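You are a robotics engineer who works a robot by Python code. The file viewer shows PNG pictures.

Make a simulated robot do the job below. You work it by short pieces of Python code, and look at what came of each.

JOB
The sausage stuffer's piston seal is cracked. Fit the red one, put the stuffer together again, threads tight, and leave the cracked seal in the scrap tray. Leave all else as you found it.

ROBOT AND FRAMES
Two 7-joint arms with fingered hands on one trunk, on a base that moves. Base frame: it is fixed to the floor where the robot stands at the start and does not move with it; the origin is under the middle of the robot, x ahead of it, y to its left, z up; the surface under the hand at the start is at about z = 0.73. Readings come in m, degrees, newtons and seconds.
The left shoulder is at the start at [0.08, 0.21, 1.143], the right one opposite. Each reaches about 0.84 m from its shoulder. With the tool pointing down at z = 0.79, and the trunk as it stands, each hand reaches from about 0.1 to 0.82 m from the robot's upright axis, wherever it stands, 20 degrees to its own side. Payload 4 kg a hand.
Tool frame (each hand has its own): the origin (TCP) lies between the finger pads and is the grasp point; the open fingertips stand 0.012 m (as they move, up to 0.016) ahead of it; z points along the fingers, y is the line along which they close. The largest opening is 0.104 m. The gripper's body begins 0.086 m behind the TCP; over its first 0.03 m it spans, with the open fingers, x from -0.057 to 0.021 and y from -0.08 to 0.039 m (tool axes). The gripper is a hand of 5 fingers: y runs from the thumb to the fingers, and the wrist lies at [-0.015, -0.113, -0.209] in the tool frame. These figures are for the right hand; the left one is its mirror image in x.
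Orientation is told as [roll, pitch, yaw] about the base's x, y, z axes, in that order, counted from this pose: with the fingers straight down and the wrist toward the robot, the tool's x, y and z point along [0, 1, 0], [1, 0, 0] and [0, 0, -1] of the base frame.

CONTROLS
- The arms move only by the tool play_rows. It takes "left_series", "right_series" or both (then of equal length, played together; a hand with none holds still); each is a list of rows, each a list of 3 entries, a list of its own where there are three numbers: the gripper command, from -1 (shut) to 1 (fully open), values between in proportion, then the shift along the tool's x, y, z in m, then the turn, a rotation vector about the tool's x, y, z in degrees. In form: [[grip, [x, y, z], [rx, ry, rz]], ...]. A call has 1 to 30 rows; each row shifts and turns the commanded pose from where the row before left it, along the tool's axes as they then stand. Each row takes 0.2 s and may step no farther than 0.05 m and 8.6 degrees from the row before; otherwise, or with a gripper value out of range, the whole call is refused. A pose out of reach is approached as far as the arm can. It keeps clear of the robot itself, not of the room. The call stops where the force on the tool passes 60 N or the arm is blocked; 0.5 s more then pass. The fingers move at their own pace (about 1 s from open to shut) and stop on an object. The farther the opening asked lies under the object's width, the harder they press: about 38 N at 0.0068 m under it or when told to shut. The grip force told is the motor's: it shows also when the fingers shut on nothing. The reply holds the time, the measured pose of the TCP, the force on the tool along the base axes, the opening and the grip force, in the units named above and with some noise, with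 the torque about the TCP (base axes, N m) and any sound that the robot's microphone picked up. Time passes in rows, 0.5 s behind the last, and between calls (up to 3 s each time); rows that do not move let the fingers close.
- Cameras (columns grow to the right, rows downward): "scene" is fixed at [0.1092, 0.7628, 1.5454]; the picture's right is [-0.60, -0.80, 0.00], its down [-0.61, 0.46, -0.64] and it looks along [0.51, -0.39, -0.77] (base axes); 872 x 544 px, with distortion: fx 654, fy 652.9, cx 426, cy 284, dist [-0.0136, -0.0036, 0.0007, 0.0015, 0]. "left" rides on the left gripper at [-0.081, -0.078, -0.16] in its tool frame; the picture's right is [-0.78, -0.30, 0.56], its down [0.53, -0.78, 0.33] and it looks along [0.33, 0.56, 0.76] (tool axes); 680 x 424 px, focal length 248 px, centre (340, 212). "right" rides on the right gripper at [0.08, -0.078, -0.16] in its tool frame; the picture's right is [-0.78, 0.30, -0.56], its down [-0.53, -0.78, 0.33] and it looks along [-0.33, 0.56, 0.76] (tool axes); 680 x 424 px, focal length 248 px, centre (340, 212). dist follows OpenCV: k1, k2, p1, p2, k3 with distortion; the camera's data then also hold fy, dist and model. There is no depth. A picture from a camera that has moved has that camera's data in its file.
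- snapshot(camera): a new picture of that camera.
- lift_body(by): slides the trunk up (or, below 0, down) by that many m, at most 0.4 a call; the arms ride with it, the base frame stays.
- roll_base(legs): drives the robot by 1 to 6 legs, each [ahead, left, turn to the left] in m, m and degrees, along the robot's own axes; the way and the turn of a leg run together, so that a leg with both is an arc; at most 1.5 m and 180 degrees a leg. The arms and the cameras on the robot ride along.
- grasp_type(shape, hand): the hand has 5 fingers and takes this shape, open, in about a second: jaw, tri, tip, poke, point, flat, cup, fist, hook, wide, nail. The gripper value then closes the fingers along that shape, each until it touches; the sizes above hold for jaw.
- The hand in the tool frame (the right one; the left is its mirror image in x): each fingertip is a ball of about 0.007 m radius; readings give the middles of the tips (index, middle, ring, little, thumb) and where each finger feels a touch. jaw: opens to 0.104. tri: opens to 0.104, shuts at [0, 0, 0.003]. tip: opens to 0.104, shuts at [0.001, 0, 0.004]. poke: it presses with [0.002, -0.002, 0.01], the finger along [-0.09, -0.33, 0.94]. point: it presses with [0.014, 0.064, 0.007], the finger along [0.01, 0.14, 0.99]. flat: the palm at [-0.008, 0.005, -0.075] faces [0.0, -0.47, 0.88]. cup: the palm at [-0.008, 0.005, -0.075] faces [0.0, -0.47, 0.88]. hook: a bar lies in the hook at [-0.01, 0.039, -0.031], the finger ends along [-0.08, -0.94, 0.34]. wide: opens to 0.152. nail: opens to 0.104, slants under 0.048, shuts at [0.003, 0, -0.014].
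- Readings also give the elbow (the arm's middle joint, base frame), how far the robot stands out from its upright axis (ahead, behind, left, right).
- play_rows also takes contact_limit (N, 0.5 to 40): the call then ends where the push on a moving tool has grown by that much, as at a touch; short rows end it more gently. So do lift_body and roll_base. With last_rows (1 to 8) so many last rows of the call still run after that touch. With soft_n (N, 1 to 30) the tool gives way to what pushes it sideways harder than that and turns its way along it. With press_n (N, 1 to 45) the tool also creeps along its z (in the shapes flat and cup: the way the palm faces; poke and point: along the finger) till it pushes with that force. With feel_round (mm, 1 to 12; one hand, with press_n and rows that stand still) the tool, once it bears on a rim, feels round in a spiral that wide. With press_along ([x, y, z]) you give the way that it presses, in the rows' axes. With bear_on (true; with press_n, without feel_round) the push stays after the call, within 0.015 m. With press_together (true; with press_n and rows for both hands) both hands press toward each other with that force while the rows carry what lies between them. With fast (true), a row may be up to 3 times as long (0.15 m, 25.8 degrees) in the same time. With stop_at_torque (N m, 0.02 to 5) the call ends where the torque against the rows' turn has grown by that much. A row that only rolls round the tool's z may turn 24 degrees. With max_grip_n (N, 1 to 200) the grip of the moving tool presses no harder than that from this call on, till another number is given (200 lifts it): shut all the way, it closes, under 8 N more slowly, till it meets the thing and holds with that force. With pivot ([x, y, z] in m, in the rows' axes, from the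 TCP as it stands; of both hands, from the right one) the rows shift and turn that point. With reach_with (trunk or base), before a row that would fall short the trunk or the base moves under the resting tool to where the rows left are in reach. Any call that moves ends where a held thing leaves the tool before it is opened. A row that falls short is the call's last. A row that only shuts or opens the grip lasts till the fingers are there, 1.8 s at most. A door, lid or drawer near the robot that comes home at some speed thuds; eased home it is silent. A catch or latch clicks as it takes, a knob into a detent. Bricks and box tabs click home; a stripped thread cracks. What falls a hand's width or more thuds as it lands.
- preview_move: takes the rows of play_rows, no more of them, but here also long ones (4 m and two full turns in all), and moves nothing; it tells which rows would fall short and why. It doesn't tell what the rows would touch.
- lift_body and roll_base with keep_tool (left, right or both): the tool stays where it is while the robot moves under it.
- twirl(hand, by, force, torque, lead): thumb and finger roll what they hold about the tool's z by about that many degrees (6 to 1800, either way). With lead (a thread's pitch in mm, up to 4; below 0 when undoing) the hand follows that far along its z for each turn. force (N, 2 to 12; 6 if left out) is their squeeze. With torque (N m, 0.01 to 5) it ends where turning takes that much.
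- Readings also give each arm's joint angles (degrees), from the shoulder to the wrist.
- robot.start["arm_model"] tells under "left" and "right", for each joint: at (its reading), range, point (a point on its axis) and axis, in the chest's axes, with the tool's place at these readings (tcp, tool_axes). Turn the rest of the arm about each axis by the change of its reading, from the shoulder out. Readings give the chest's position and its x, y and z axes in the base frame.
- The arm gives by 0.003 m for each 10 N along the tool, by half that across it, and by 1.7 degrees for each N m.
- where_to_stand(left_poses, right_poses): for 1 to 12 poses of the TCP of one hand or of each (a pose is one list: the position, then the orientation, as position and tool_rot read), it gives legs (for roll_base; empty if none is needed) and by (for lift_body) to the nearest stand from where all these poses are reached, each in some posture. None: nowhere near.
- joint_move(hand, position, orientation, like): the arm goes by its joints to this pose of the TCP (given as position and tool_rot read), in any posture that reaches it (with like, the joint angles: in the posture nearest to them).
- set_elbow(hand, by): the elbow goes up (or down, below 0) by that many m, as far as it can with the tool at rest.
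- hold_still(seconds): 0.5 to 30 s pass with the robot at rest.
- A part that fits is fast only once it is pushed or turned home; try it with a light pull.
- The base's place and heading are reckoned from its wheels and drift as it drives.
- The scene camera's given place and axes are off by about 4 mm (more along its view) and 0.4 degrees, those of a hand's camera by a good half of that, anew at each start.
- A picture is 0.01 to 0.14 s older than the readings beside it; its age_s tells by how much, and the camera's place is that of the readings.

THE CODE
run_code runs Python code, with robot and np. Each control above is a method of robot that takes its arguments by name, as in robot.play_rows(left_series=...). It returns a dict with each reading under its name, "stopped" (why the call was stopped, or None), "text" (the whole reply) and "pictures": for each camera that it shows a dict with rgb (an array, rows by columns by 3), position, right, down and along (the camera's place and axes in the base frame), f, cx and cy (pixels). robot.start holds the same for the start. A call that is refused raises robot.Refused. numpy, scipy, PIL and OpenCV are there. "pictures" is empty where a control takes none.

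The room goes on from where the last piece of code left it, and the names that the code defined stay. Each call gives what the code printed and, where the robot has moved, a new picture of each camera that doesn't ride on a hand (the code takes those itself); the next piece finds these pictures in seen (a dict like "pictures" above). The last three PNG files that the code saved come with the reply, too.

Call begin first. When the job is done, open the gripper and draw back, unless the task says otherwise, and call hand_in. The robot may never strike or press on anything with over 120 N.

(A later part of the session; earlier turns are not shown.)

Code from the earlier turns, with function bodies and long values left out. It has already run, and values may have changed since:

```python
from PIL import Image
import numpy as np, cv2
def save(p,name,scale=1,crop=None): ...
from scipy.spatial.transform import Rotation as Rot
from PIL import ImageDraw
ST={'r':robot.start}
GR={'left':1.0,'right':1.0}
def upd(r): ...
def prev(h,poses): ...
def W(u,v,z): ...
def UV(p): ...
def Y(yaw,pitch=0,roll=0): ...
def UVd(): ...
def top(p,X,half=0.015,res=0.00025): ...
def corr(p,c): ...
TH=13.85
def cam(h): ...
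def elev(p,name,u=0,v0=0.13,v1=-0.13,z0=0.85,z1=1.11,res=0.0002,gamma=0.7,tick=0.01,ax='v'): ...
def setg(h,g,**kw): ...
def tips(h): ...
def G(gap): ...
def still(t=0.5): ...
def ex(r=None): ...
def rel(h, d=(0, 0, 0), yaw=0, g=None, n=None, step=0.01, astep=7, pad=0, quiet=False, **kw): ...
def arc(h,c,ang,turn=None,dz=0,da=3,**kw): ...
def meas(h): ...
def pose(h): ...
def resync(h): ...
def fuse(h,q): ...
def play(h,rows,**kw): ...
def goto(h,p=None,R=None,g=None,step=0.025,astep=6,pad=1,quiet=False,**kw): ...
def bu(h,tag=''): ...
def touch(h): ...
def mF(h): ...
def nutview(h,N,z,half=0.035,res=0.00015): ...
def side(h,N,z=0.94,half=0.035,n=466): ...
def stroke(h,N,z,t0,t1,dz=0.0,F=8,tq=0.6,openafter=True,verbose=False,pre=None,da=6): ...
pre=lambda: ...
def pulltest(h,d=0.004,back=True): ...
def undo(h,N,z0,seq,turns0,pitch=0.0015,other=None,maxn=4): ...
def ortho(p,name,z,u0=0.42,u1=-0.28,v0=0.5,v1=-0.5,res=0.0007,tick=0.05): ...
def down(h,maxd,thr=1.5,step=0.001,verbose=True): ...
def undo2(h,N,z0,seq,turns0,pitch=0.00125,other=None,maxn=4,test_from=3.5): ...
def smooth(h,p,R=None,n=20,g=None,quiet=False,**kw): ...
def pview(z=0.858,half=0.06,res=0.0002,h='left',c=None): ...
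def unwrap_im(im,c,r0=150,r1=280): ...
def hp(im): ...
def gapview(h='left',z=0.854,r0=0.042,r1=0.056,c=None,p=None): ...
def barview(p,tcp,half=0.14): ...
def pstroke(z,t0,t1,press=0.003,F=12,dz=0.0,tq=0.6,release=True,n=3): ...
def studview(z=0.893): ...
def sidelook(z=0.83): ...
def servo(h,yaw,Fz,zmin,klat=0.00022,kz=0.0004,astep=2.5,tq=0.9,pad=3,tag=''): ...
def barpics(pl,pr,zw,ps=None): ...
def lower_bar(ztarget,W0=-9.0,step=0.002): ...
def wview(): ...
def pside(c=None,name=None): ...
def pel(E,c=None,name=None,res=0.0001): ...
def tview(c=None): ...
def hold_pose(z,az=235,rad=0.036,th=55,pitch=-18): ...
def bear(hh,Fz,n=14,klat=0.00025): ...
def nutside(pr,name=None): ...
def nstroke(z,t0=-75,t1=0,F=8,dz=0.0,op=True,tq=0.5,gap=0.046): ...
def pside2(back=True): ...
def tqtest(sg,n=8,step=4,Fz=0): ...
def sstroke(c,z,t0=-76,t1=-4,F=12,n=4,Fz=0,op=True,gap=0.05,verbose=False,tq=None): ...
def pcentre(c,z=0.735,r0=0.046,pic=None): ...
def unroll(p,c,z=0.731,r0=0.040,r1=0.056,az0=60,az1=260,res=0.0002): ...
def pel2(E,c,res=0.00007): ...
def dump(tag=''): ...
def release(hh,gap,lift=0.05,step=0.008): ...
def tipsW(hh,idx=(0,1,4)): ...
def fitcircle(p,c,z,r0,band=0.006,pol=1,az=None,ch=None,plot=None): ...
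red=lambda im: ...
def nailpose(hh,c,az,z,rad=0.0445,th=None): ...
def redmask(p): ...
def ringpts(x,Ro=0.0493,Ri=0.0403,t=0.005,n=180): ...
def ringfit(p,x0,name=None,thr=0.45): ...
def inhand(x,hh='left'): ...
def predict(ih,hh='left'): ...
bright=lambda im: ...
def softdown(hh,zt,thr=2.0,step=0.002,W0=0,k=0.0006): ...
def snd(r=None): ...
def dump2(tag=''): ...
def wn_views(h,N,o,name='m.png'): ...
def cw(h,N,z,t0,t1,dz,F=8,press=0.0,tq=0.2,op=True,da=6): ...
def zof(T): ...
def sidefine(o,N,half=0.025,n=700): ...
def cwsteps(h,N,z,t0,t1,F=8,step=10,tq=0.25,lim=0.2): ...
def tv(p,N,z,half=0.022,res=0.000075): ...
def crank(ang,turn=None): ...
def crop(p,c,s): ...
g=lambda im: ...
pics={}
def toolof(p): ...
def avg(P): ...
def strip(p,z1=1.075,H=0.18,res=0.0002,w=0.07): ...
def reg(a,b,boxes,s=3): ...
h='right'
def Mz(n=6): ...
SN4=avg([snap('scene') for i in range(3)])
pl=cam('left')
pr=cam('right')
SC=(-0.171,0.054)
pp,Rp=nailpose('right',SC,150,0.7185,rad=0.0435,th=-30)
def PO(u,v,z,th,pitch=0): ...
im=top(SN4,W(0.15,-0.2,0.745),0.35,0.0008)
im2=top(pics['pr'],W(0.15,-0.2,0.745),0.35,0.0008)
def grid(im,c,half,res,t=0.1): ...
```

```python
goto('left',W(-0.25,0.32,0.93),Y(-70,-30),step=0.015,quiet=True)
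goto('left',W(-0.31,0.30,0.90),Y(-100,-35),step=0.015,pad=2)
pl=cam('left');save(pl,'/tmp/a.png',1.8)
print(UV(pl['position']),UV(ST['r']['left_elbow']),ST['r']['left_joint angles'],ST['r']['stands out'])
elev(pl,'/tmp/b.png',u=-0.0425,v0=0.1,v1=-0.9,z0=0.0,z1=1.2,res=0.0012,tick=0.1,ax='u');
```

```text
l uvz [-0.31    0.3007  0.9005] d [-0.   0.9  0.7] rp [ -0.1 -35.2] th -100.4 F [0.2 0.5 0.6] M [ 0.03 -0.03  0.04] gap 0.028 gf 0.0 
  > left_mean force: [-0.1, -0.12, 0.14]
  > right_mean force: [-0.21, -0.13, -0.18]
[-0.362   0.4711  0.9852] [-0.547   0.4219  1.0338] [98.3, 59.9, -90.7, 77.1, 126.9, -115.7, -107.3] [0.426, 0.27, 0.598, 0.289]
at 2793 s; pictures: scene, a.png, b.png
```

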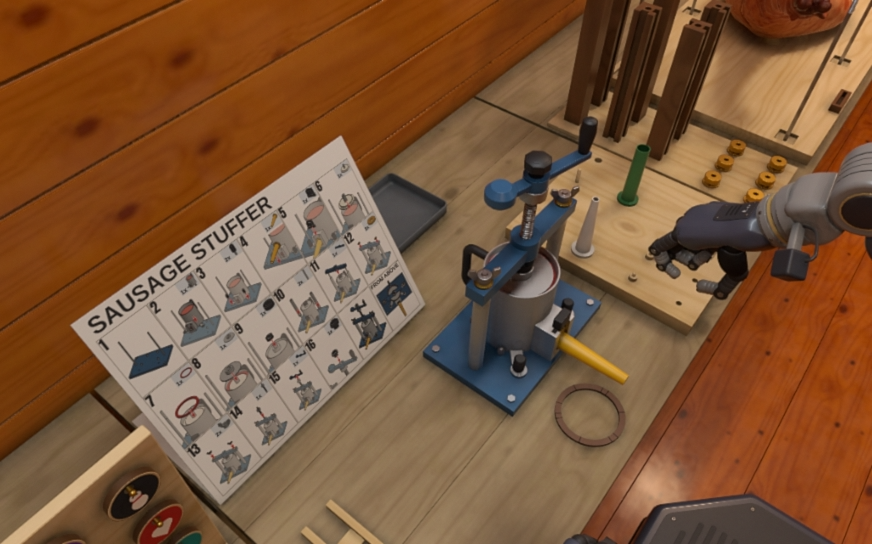

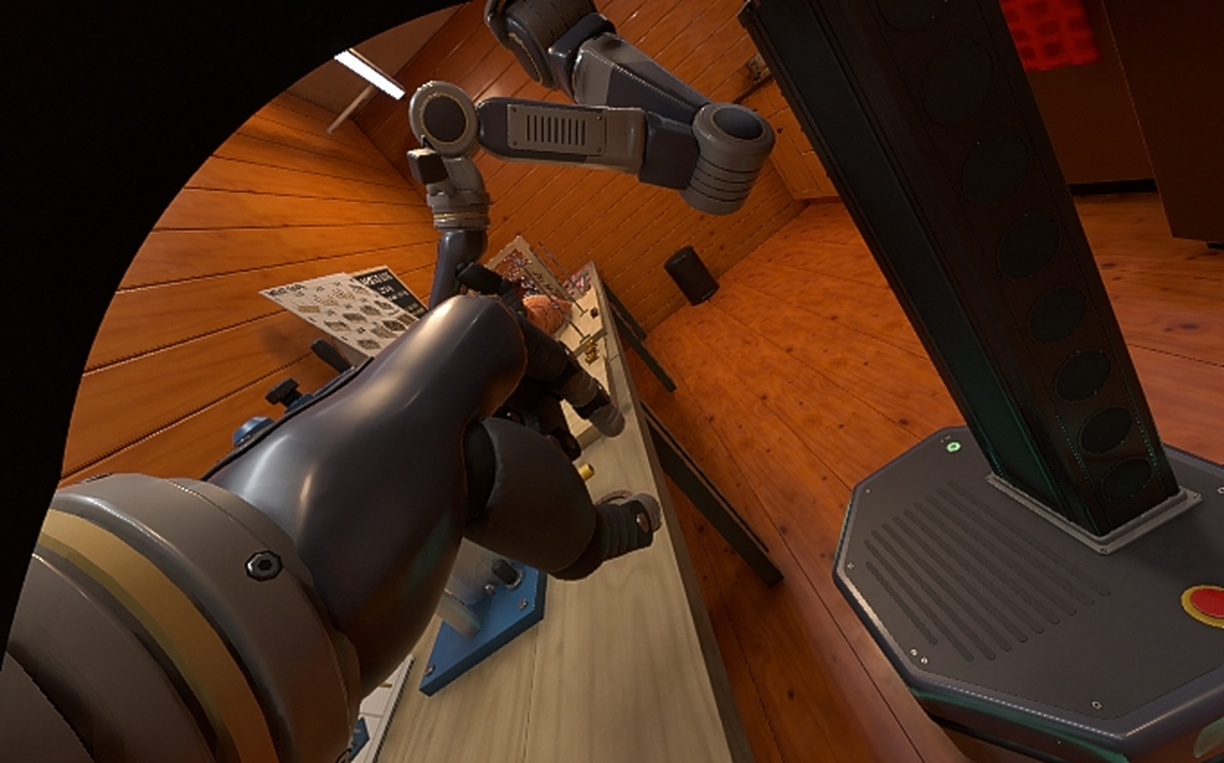

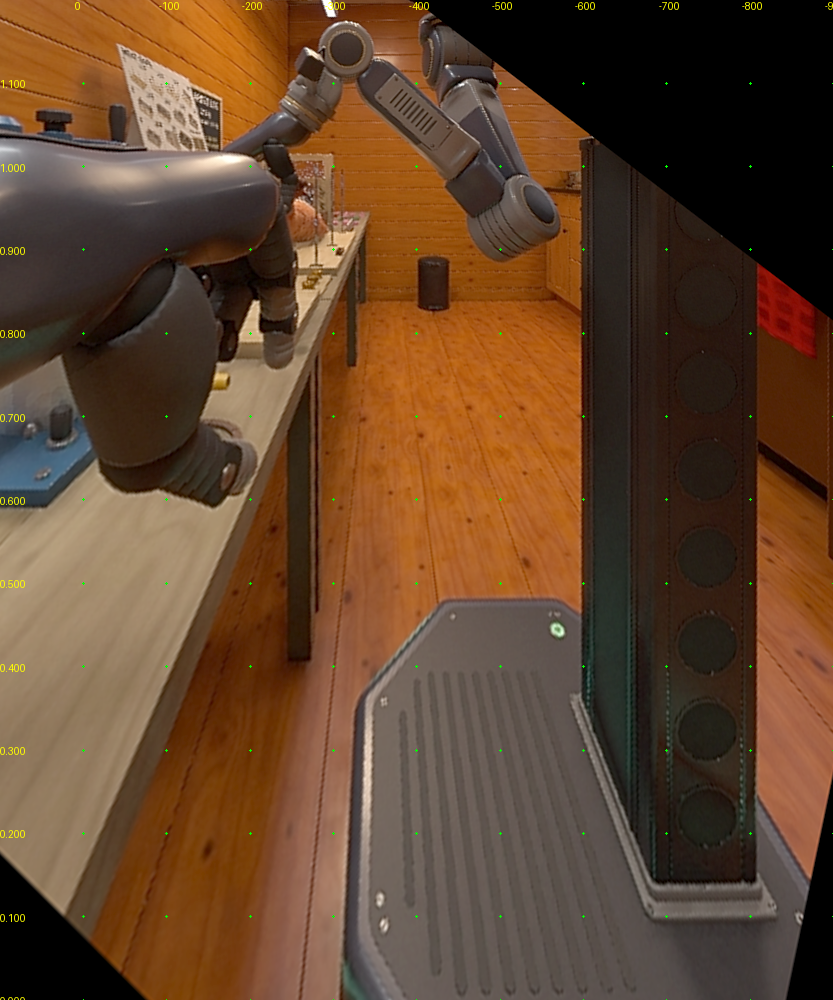

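```python
goto('left',W(-0.22,0.34,0.95),Y(-70,-30),step=0.015,quiet=True)
goto('left',W(-0.09,0.36,0.95),Y(-45,-30),step=0.015,quiet=True)
h='right'
goto(h,pp+[0,0,0.14],Rp,step=0.012,quiet=True)
goto(h,pp+[0,0,0.03],Rp,step=0.008,contact_limit=4,pad=2)
print(UV(ST['r']['right_elbow']),ST['r']['right_joint angles'],UV(ST['r']['left_elbow']),ST['r']['left_joint angles'])
pl=cam('left');pr=cam('right')
save(pr,'/tmp/a.png',1.5);save(pl,'/tmp/b.png',1.5)
for p in (pl,pr): fitcircle(p,(-0.171,0.054),0.725,0.0495,band=0.004,pol=-1,az=np.arange(-20,200,4))
print(tipsW(h,[0,4,3]))
```

```text
r uvz [-0.2088  0.0743  0.7481] d [ 0.6  0.8 -0.5] rp [0.2 0.1] th -29.8 F [ 0.9  0.2 -0.1] M [-0.    0.04  0.  ] gap 0.02 gf 0.0 
  > left_mean force: [-0.11, 0.49, -0.01]
  > right_mean force: [-0.15, -0.07, 0.02]
[-0.507  -0.1111  0.9154] [-93.2, 30.3, 44.8, 72.0, -57.3, -87.8, 80.6] [-0.5131  0.4373  1.0559] [91.1, 65.0, -80.6, 76.5, 126.8, -66.2, -76.2]
circle [-0.1707  0.0574] R 0.0489 n 41 / 55
circle [-0.1696  0.0555] R 0.0494 n 39 / 55
[array([0.3076, 0.3144, 0.7608]), array([0.2727, 0.3237, 0.7626]), array([0.2721, 0.2832, 0.8103])]
at 2805 s; pictures: scene, a.png, b.png
```

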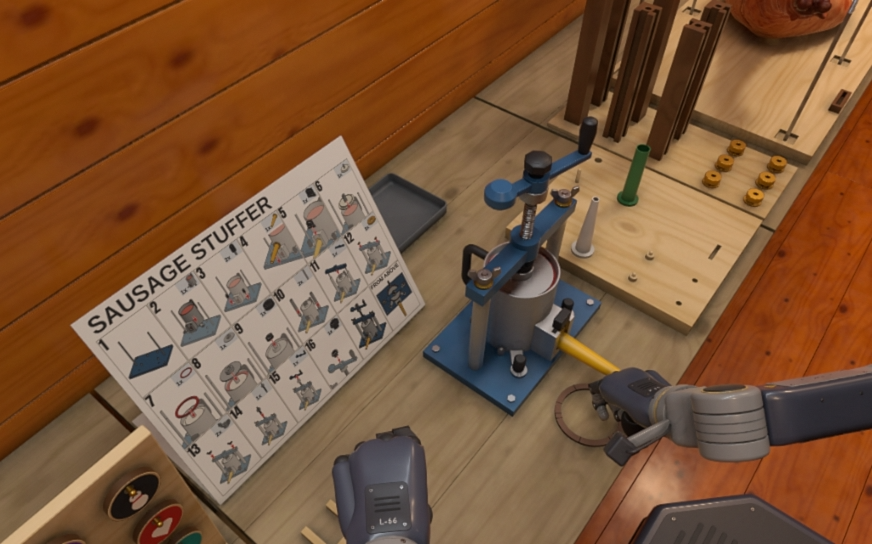

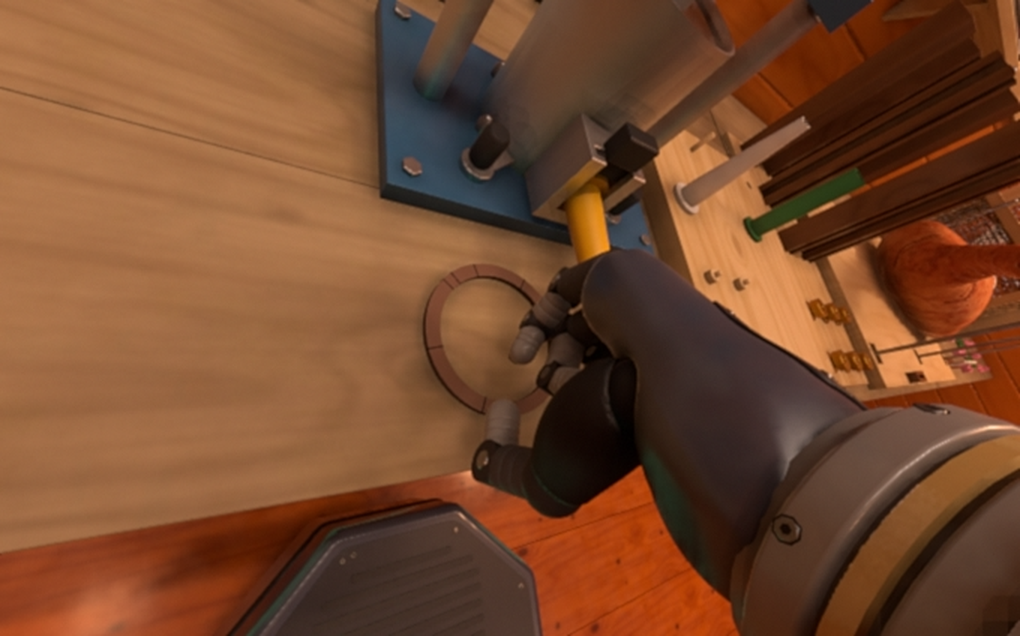

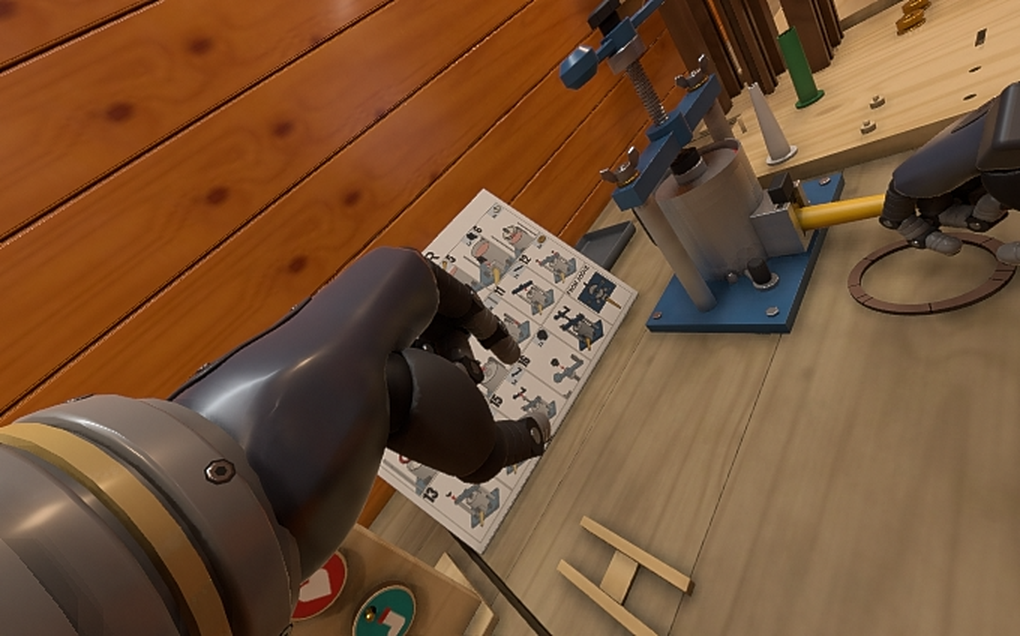

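```python
SC=(-0.1705,0.0547)
pp,Rp=nailpose('right',SC,142,0.7185,rad=0.0435,th=-38)
prev(h,[(pp+[0,0,0.03],Rp),(pp,Rp),(pp+W(0.01,0.04,0)-W(0,0,0)+[0,0,0.02],Rp)])
goto(h,pp+[0,0,0.03],Rp,step=0.005,astep=4,quiet=True)
r=goto(h,pp,Rp,step=0.003,contact_limit=2.5,pad=3)
pr=cam('right');pl=cam('left');save(pr,'/tmp/a.png',3,(250,130,500,340));save(pl,'/tmp/b.png',4,(500,60,680,240))
print(ST['r']['right_joint angles'],touch(h))
```

```text
every row is in reach
right fingertips at the last pose, as now bent (base frame): [[0.31, 0.358, 0.752], [0.285, 0.356, 0.787], [0.275, 0.343, 0.794], [0.27, 0.333, 0.801], [0.276, 0.372, 0.754]]
 r uvz [-0.2051  0.0797  0.7185] d [ 1.6  0.2 -0.1] rp [0.  0.1] th -37.8 F [-0.5  0.5 -0.3] M [ 0.02 -0.01  0.01] gap 0.02 gf 0.0 
  > left_mean force: [-0.16, -0.07, 0.04]
  > right_mean force: [-0.22, -0.11, 0.02]
[-89.2, 33.9, 44.7, 60.9, -60.1, -87.0, 91.6] None
at 2809 s; pictures: scene, a.png, b.png
```

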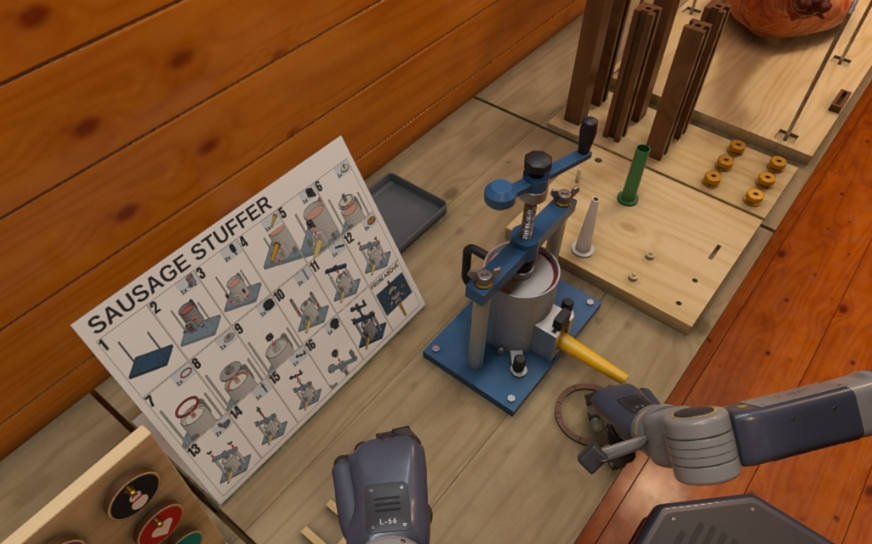

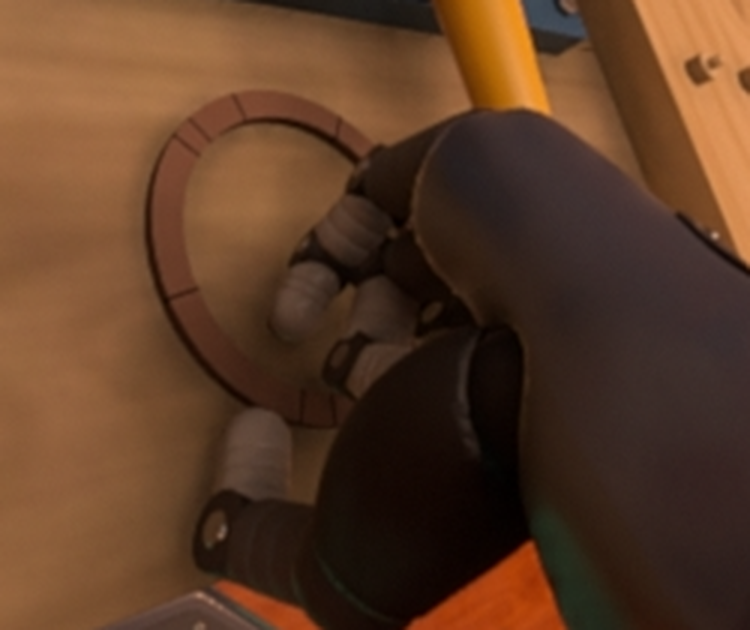

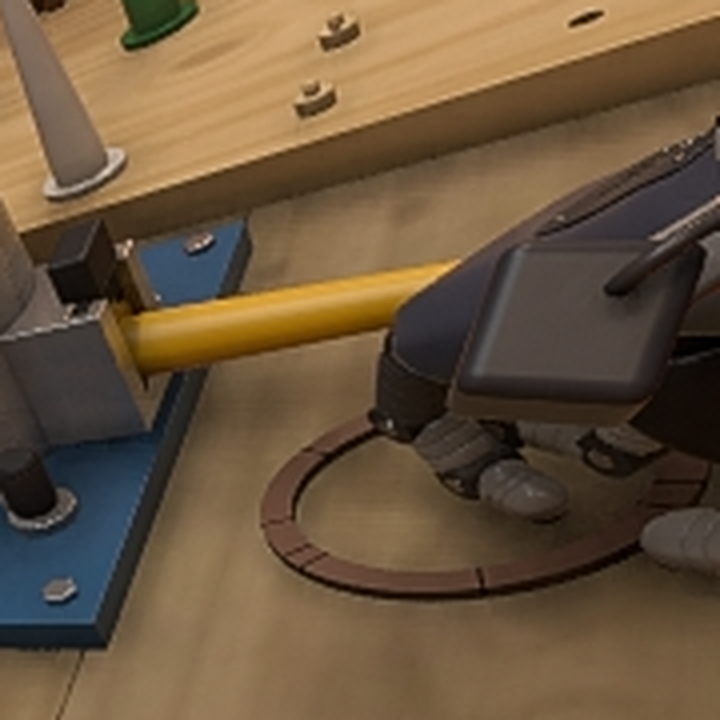

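```python
Z=[0,0,0]
play(h,[[GR[h],[0,-0.002,0],Z],[GR[h],Z,Z]])
r=play(h,[[GR[h],Z,Z]]*8,press_n=3);bu(h)
r=play(h,[[-1,Z,Z]]*5,press_n=3,max_grip_n=5);bu(h);dump2()
r=rel(h,(0,0,0.008),step=0.004,pad=2,quiet=True);dump2()
pr=cam('right');pl=cam('left');save(pr,'/tmp/a.png',3,(250,130,500,340));save(pl,'/tmp/b.png',4,(500,60,680,240))
```

```text
r uvz [-0.2058  0.0818  0.7129] d [0. 0. 0.] rp [0.  0.1] th -37.8 F [ 0.  -1.2  3.2] M [-0.01 -0.08 -0.02] gap 0.0219 gf 0.1 
 r uvz [-0.2055  0.0821  0.7127] d [0. 0. 0.] rp [0.  0.1] th -38.0 F [-0.7 -2.1  2.3] M [ 0.03 -0.01  0.  ] gap 0.0049 gf 4.2 
 th -38.0 [-0.2055  0.0821  0.7127] F [ 0.76 -0.77  2.98] M [0.03, 0.0, 0.0] gap 0.0049 gf 4.2 tips [[5, 7, -14], [2, -12, -16]] touch [[4, 6, -9], [2, -7, -12]]  
 th -38.0 [-0.2052  0.081   0.7184] F [-0.02 -0.22  0.37] M [-0.01, -0.02, 0.0] gap 0.0038 gf 4.6 tips [[5, 7, -14], [3, -12, -15]] touch [[1, 2, -8], [0, -7, -9]]
at 2814 s; pictures: scene, a.png, b.png
```

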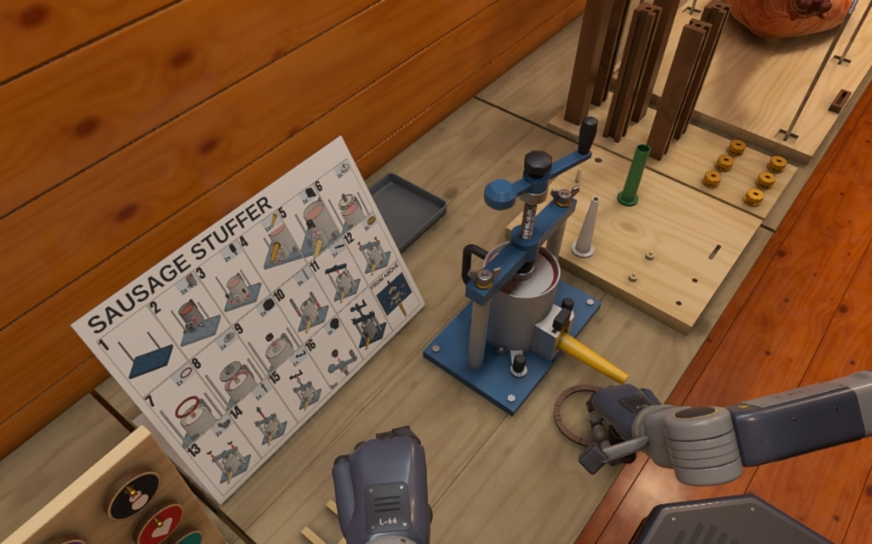

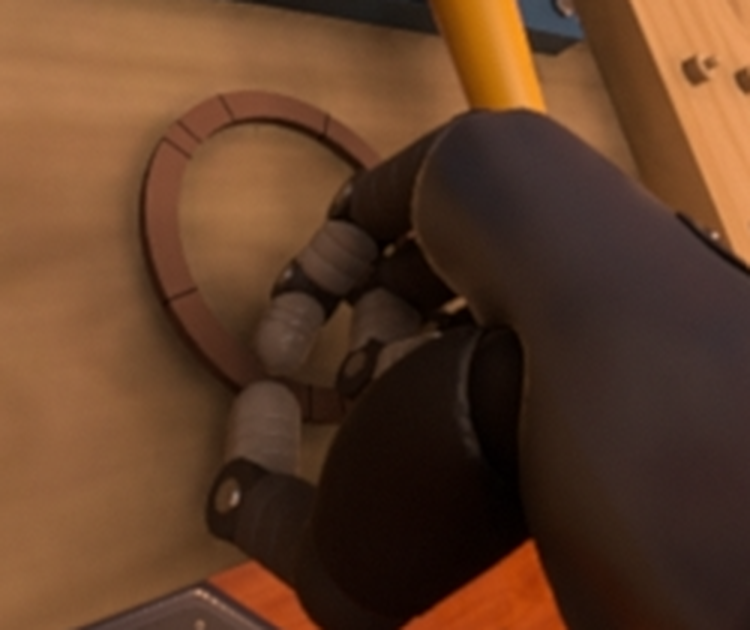

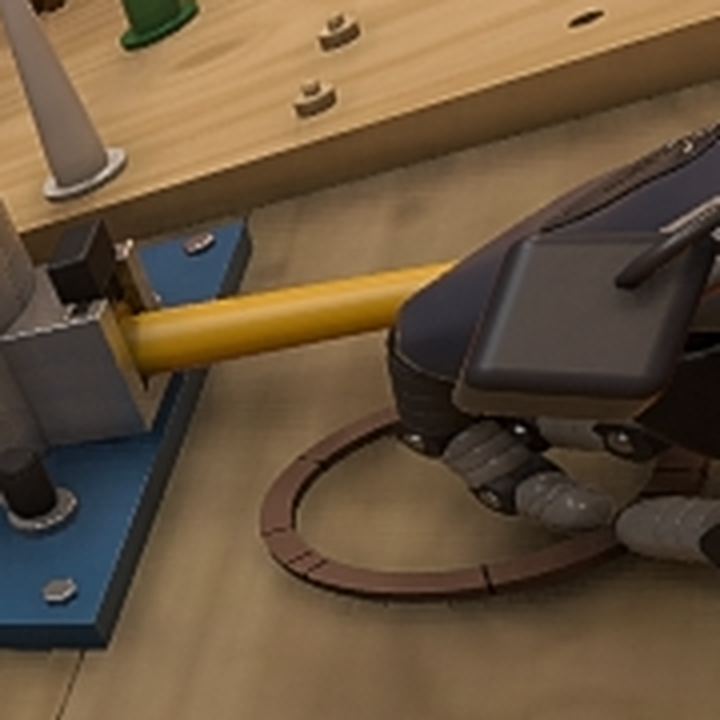

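```python
r=rel(h,(0.004,0.036,0),step=0.004,pad=1,quiet=True);dump2()
r=rel(h,(0,0,0.04),step=0.004,pad=2,quiet=True);dump2()
pa=cam('left');ra=cam('right')
still(6);dump2()
pb=cam('left');rb=cam('right')
Image.fromarray(np.vstack([np.hstack([crop(p,(510,90,680,240),4) for p in (pa,pb)]),np.hstack([crop(p,(270,140,440,290),4) for p in (ra,rb)])])).save('/tmp/a.png')
```

```text
th -38.0 [-0.2012  0.1178  0.7207] F  M [-0.02, 0.01, 0.0] gap 0.0035 gf 4.9 tips [[5, 7, -14], [3, -12, -15]] touch [[1, 2, -8], [1, -7, -9]]  
 th -38.0 [-0.2013  0.1178  0.7599] F [ 0.17 -0.03 -0.33] M [0.01, 0.01, -0.02] gap 0.0035 gf 4.8 tips [[5, 7, -14], [3, -12, -15]] touch [[1, 2, -8], [1, -6, -9]]  
 th -38.0 [-0.2013  0.1177  0.7596] F [ 0.05  0.04 -0.08] M [-0.02, 0.0, -0.02] gap 0.0035 gf 4.5 tips [[5, 7, -14], [3, -12, -15]] touch [[1, 3, -8], [1, -7, -10]]
at 2825 s; pictures: scene, a.png
```

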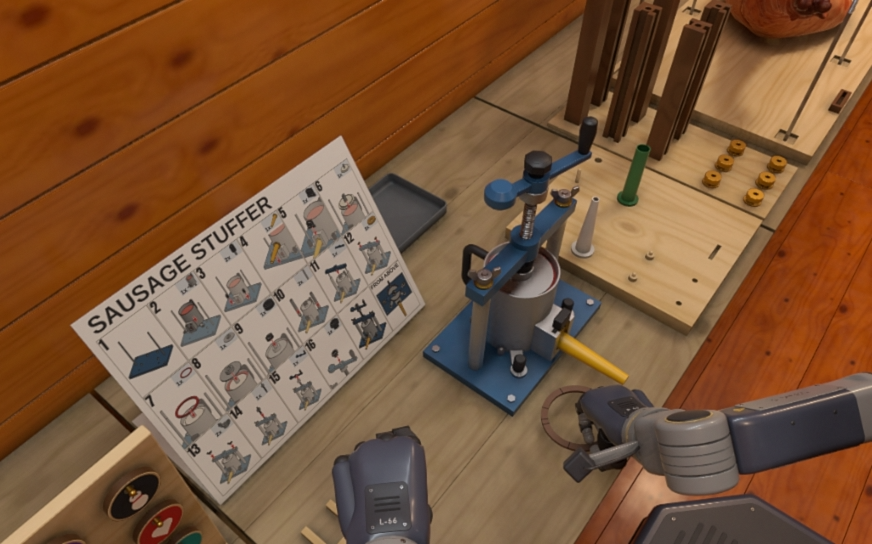

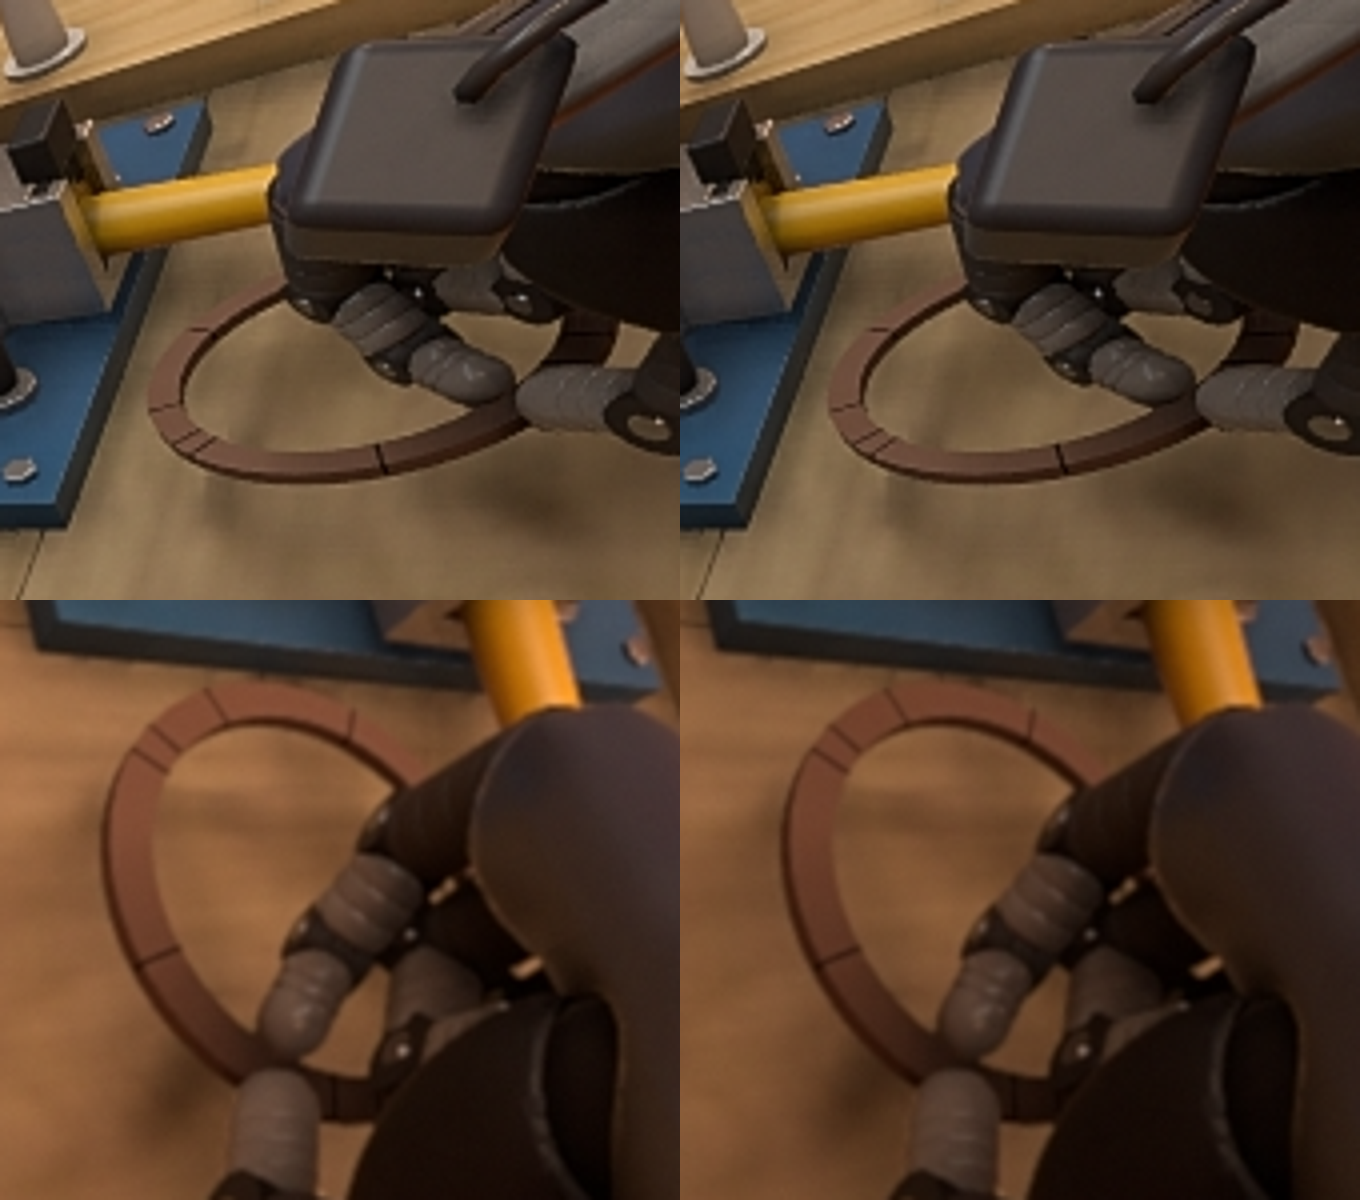

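```python
rows=[]
for d in ([0,0,-0.012],[0,0,0.012],[0,0,-0.012],[0,0,0.012],[0.012,0,0],[-0.012,0,0],[0,-0.012,0],[0,0.012,0]): rows+=[[-1,d,Z],[-1,Z,Z]]
r=play(h,rows+[[-1,Z,Z]]*2);dump2()
rc=cam('right');pc=cam('left')
Image.fromarray(np.vstack([np.hstack([crop(p,(510,90,680,240),4) for p in (pb,pc)]),np.hstack([crop(p,(270,140,440,290),4) for p in (rb,rc)])])).save('/tmp/a.png')
def FK(hh,q=None,chest=None):
    m=robot.start['arm_model'][hh];r=ST['r'];q=r[hh+'_joint angles'] if q is None else q
    P=np.array(m['point']+[m['tcp']],float);A=np.array(m['axis'],float);T=np.array(m['tool_axes'],float)
    for i in range(7):
        R=Rot.from_rotvec(A[i]/np.linalg.norm(A[i])*np.radians(q[i]-m['at'][i])).as_matrix()
        P[i+1:]=(P[i+1:]-P[i])@R.T+P[i];A[i+1:]=A[i+1:]@R.T;T=T@R.T
    c,Ax=(np.array(r['chest position']),np.array(r['chest axes'])) if chest is None else chest
    return c+P@Ax,A@Ax,(T@Ax).T
P,A_,T=FK('right');print(np.array([UV(p) for p in P]).round(3),UV(meas('right')[0]),UV(ST['r']['right_elbow']));print(np.abs(T-meas('right')[1]).max())
# ring pose in the hand
from scipy.optimize import least_squares
```

```text
th -38.0 [-0.2037  0.1178  0.7602] F [ 0.05 -0.03  0.17] M [-0.04, 0.02, 0.01] gap 0.0031 gf 5.6 tips [[5, 7, -14], [3, -12, -15]] touch [[3, 2, -9], [1, -7, -8]]  
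[[-0.485 -0.25   1.253]
 [-0.485 -0.25   1.183]
 [-0.482 -0.19   1.116]
 [-0.489 -0.062  0.949]
 [-0.425  0.01   0.968]
 [-0.302  0.173  0.971]
 [-0.269  0.147  0.915]
 [-0.204  0.116  0.761]] [-0.2037  0.1178  0.7602] [-0.4909 -0.0613  0.95  ]
0.0021484597722593855
at 2829 s; pictures: scene, a.png
```

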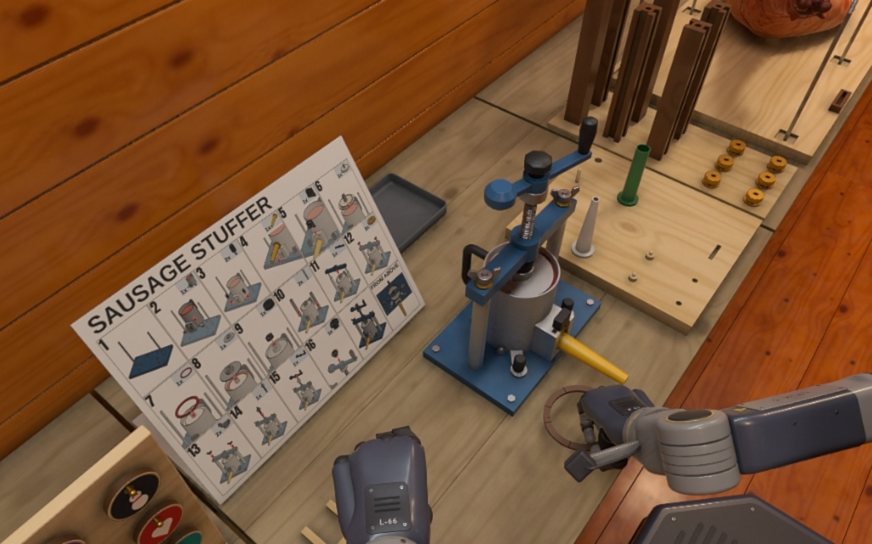

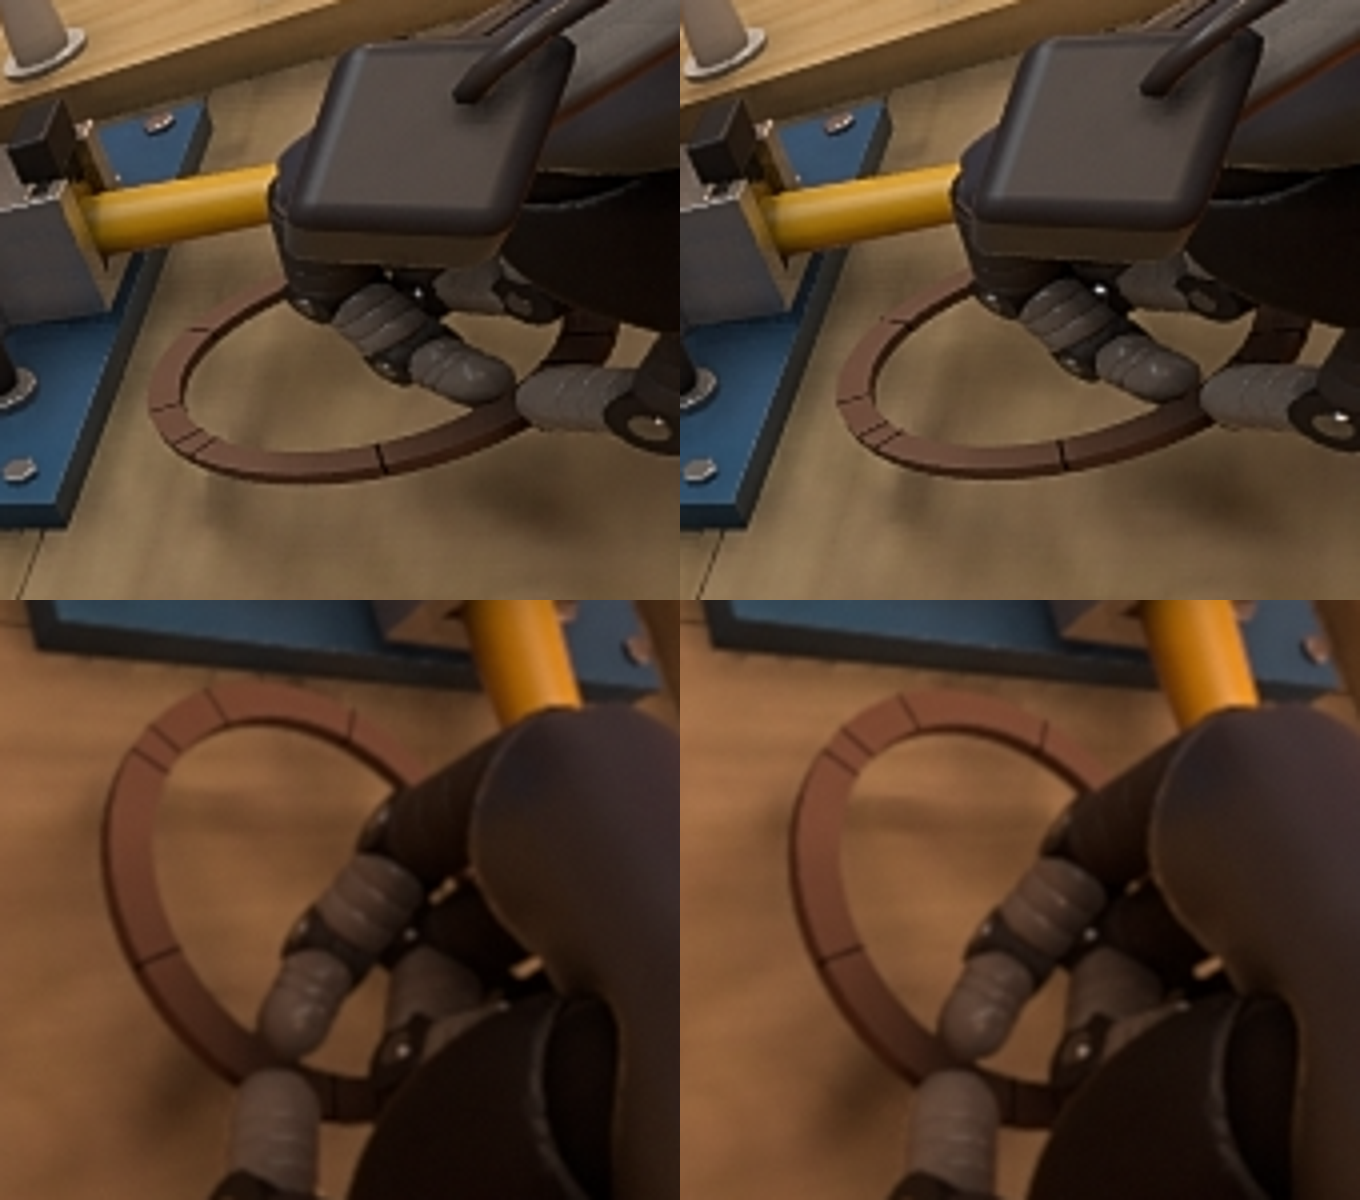

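```python
OB={'white':((-0.012,-0.194,0.75),(-0.012,-0.194,0.864),0.012),'green':((-0.008,-0.353,0.75),(-0.008,-0.353,0.875),0.014),
'handle':((-0.022,-0.075,1.02),(-0.022,-0.075,1.082),0.012),'bar':((0,-0.1,0.935),(0,0.1,0.935),0.025),'rod':((0,-0.094,0.73),(0,-0.094,0.95),0.012),
'spindle':((0,0,0.9),(0,0,1.06),0.02),'cyl':((0.02,0,0.76),(0.02,0,0.83),0.075),'post1':((0.0,-0.49,0.75),(0.0,-0.49,1.05),0.02),'post2':((0.1,-0.49,0.75),(0.1,-0.49,1.05),0.02),'post3':((0.19,-0.49,0.75),(0.19,-0.49,1.05),0.02),
'board':((0.125,0.045,0.73),(0.26,0.045,1.03),0.005)}
def segd(a,b,c,d):
    s=np.linspace(0,1,15)[:,None];X=np.array(a)+(np.array(b)-a)*s;Yy=np.array(c)+(np.array(d)-c)*s
    return np.linalg.norm(X[:,None]-Yy[None],axis=2).min()
def links(hh,q=None,chest=None):
    P,A_,T=FK(hh,q,chest);sx=1 if hh=='right' else -1
    cm=P[7]+T@np.array([0.08*sx,-0.078,-0.16]);kn=P[7]+T@np.array([-0.018*sx,0,-0.07])
    L={'upper':(P[1],P[3],0.06),'elbow':(P[3]-A_[3]*0.025,P[3]+A_[3]*0.025,0.06),'fore':(P[4],P[5],0.05),'fore2':(P[3],P[4],0.05),'wrist':(P[5]-A_[5]*0.02,P[5]+A_[5]*0.02,0.05),'hand':(P[5],kn,0.05),'cam':(cm,P[6],0.028)}
    return {k:(UV(a),UV(b),r) for k,(a,b,r) in L.items()}
def clear(hh,q=None,chest=None,n=3):
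    L=links(hh,q,chest)
    D=sorted((round(segd(a,b,c,d)-r-r2,3),k,o) for k,(a,b,r) in L.items() for o,(c,d,r2) in OB.items())
    return [(float(x),k,o) for x,k,o in D[:n]]
RG=np.array(robot.start['arm_model']['right']['range'])
def IK(p,R,chest,q0,fix=None):
    def f(q):
        P,A_,T=FK('right',q,chest)
        e=[*(P[7]-p)*10,*Rot.from_matrix(R.T@T).as_rotvec()]
        return np.array(e+([0.02*(q[2]-fix)] if fix is not None else [])+list(1e-5*(q-q0)))
    s=least_squares(f,np.clip(q0,RG[:,0]+1,RG[:,1]-1),bounds=(RG[:,0],RG[:,1]));return s.x,np.linalg.norm(s.fun[:6])
U_,V_=UVd();c0=np.array(ST['r']['chest position']);Ax=np.array(ST['r']['chest axes'])
for fw,cz,th,pitch in [(0.2,1.22,35,-12),(0.22,1.25,35,-12),(0.2,1.25,35,-18),(0.25,1.25,35,-12),(0.25,1.3,35,-12)]:
    ch=(np.array([*(c0+U_*fw)[:2],cz]),Ax)
    t=np.array([0.302,-0.065])-0.045*np.array([np.cos(np.radians(th)),np.sin(np.radians(th))])
    for j3 in (45,0,-45):
        q,e=IK(W(*t,0.718),Y(th,pitch),ch,np.array([0,45,j3,40,0,-60,0.]),j3)
        print(fw,cz,th,pitch,'q',q.round(0),'err %.3f'%e,'elbow',links('right',q,ch)['upper'][1].round(2),clear('right',q,ch,2))
```

```text
0.2 1.22 35 -12 q [-27.  36.  45.  44.  20. -41. -66.] err 0.000 elbow [-0.14 -0.16  0.97] [(0.007, 'fore', 'bar'), (0.019, 'fore', 'white')]
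0.2 1.22 35 -12 q [ -7.  32.  -0.  44.  37. -36. -50.] err 0.000 elbow [-0.15 -0.23  0.95] [(0.014, 'fore', 'white'), (0.034, 'fore2', 'white')]
0.2 1.22 35 -12 q [ 12.  36. -45.  44.  52. -27. -34.] err 0.000 elbow [-0.13 -0.3   0.97] [(0.031, 'fore', 'white'), (0.04, 'cam', 'cyl')]
0.22 1.25 35 -12 q [-27.  33.  45.  43.  25. -38. -70.] err 0.000 elbow [-0.14 -0.17  0.99] [(0.011, 'fore', 'bar'), (0.024, 'fore2', 'bar')]
0.22 1.25 35 -12 q [ -8.  29.  -0.  43.  40. -32. -54.] err 0.000 elbow [-0.14 -0.23  0.98] [(0.025, 'fore', 'white'), (0.037, 'fore', 'bar')]
0.22 1.25 35 -12 q [ 12.  33. -45.  43.  55. -24. -39.] err 0.000 elbow [-0.12 -0.29  0.99] [(0.039, 'fore', 'white'), (0.04, 'cam', 'cyl')]
0.2 1.25 35 -18 q [-23.  35.  45.  36.  38. -35. -85.] err 0.000 elbow [-0.14 -0.17  1.  ] [(0.017, 'fore', 'white'), (0.019, 'fore', 'bar')]
0.2 1.25 35 -18 q [ -6.  31.   0.  36.  58. -27. -72.] err 0.000 elbow [-0.15 -0.23  0.98] [(0.015, 'fore', 'white'), (0.035, 'cam', 'cyl')]
0.2 1.25 35 -18 q [ 11.  35. -45.  36.  81. -18. -64.] err 0.000 elbow [-0.13 -0.29  1.  ] [(0.028, 'fore', 'white'), (0.035, 'cam', 'cyl')]
0.25 1.25 35 -12 q [-33.  26.  45.  52.  27. -39. -66.] err 0.000 elbow [-0.14 -0.17  0.97] [(0.012, 'fore', 'bar'), (0.021, 'fore', 'white')]
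0.25 1.25 35 -12 q [ -8.  22.  -0.  52.  37. -33. -50.] err 0.000 elbow [-0.14 -0.24  0.96] [(0.019, 'fore', 'white'), (0.038, 'fore', 'bar')]
0.25 1.25 35 -12 q [ 16.  26. -45.  52.  46. -26. -34.] err 0.000 elbow [-0.12 -0.3   0.97] [(0.033, 'fore', 'white'), (0.04, 'cam', 'cyl')]
0.25 1.3 35 -12 q [-27.  29.  45.  37.  36. -32. -81.] err 0.000 elbow [-0.12 -0.18  1.03] [(0.022, 'fore', 'bar'), (0.036, 'fore', 'rod')]
0.25 1.3 35 -12 q [ -8.  26.  -0.  37.  52. -25. -67.] err 0.000 elbow [-0.12 -0.23  1.02] [(0.04, 'cam', 'cyl'), (0.042, 'fore', 'bar')]
0.25 1.3 35 -12 q [ 10.  29. -45.  37.  68. -17. -54.] err 0.000 elbow [-0.11 -0.29  1.03] [(0.04, 'cam', 'cyl'), (0.054, 'fore', 'white')]
at 2829 s; pictures: none, as the robot has not moved
```

```python
for fw,lf,cz,th,pitch in [(0.25,0,1.3,45,-5),(0.25,-0.03,1.28,40,-5),(0.25,-0.03,1.28,50,-10),(0.22,-0.03,1.24,40,-5),(0.27,-0.03,1.32,40,-5)]:
    ch=(np.array([*(c0+U_*fw+V_*lf)[:2],cz]),Ax)
    t=np.array([0.302,-0.065])-0.045*np.array([np.cos(np.radians(th)),np.sin(np.radians(th))])
    for j3 in (30,0,-45):
        q,e=IK(W(*t,0.718),Y(th,pitch),ch,np.array([0,45,j3,40,0,-60,0.]),j3)
        print(fw,lf,cz,th,pitch,'q',q.round(0),'err %.3f'%e,'elbow',links('right',q,ch)['upper'][1].round(2),clear('right',q,ch,2))
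prev('left',[(W(-0.2,0.40,0.93),Y(-45,-30)),(W(-0.33,0.42,0.88),Y(-45,-25)),(W(-0.34,0.42,0.66),Y(-45,-25))])
print(ST['r']['left_joint angles'])
```

```text
0.25 0 1.3 45 -5 q [-16.  36.  30.  28.  29. -39. -77.] err 0.000 elbow [-0.08 -0.2   1.05] [(0.041, 'elbow', 'handle'), (0.052, 'fore', 'bar')]
0.25 0 1.3 45 -5 q [ -6.  34.   0.  28.  46. -35. -70.] err 0.000 elbow [-0.08 -0.23  1.04] [(0.064, 'fore', 'bar'), (0.068, 'cam', 'cyl')]
0.25 0 1.3 45 -5 q [  7.  37. -45.  28.  73. -28. -62.] err 0.000 elbow [-0.07 -0.28  1.05] [(0.068, 'cam', 'cyl'), (0.085, 'fore', 'bar')]
0.25 -0.03 1.28 40 -5 q [-24.  32.  30.  37.  22. -37. -60.] err 0.000 elbow [-0.11 -0.21  1.02] [(0.042, 'fore', 'bar'), (0.05, 'fore2', 'bar')]
0.25 -0.03 1.28 40 -5 q [-12.  31.  -0.  37.  34. -34. -50.] err 0.000 elbow [-0.1  -0.25  1.01] [(0.057, 'fore', 'bar'), (0.058, 'cam', 'cyl')]
0.25 -0.03 1.28 40 -5 q [  5.  35. -45.  37.  52. -27. -36.] err 0.000 elbow [-0.08 -0.31  1.03] [(0.058, 'cam', 'cyl'), (0.078, 'fore', 'white')]
0.25 -0.03 1.28 50 -10 q [-17.  35.  30.  30.  36. -42. -85.] err 0.000 elbow [-0.09 -0.22  1.03] [(0.065, 'fore', 'bar'), (0.066, 'elbow', 'handle')]
0.25 -0.03 1.28 50 -10 q [ -7.  34.   0.  30.  53. -38. -78.] err 0.000 elbow [-0.09 -0.26  1.02] [(0.073, 'fore', 'white'), (0.079, 'cam', 'cyl')]
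0.25 -0.03 1.28 50 -10 q [  7.  37. -45.  30.  82. -30. -72.] err 0.000 elbow [-0.07 -0.31  1.03] [(0.079, 'cam', 'cyl'), (0.086, 'fore', 'green')]
0.22 -0.03 1.24 40 -5 q [-23.  37.  30.  38.  17. -42. -56.] err 0.000 elbow [-0.11 -0.21  0.99] [(0.034, 'fore', 'bar'), (0.04, 'fore2', 'bar')]
0.22 -0.03 1.24 40 -5 q [-11.  35.  -0.  38.  31. -39. -47.] err 0.000 elbow [-0.11 -0.25  0.98] [(0.047, 'fore', 'white'), (0.052, 'fore', 'bar')]
0.22 -0.03 1.24 40 -5 q [  5.  40. -45.  38.  51. -32. -32.] err 0.000 elbow [-0.09 -0.31  1.  ] [(0.058, 'cam', 'cyl'), (0.066, 'fore', 'white')]
0.27 -0.03 1.32 40 -5 q [-23.  31.  30.  30.  29. -30. -68.] err 0.000 elbow [-0.09 -0.21  1.06] [(0.055, 'fore', 'bar'), (0.058, 'cam', 'cyl')]
0.27 -0.03 1.32 40 -5 q [-13.  30.  -0.  30.  42. -27. -59.] err 0.000 elbow [-0.09 -0.25  1.05] [(0.058, 'cam', 'cyl'), (0.066, 'fore', 'bar')]
0.27 -0.03 1.32 40 -5 q [  2.  33. -45.  30.  62. -20. -46.] err 0.000 elbow [-0.06 -0.3   1.06] [(0.058, 'cam', 'cyl'), (0.085, 'fore', 'bar')]
left hand would fall short: row 2, 3 (row 2: joint 1, 6 at its end (1 is at the shoulder); short by 0.043 m and 1.0 degrees; another posture of the arm reaches the last pose; with reach_with the robot looks for a place from which the rows are in reach)
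left fingertips at the last pose, as now bent (base frame): [[0.098, 0.609, 0.665], [0.064, 0.64, 0.701], [0.067, 0.656, 0.707], [0.07, 0.668, 0.713], [0.063, 0.63, 0.647]]
[91.1, 65.0, -80.6, 76.6, 126.8, -66.2, -76.1]
at 2829 s; pictures: scene
```

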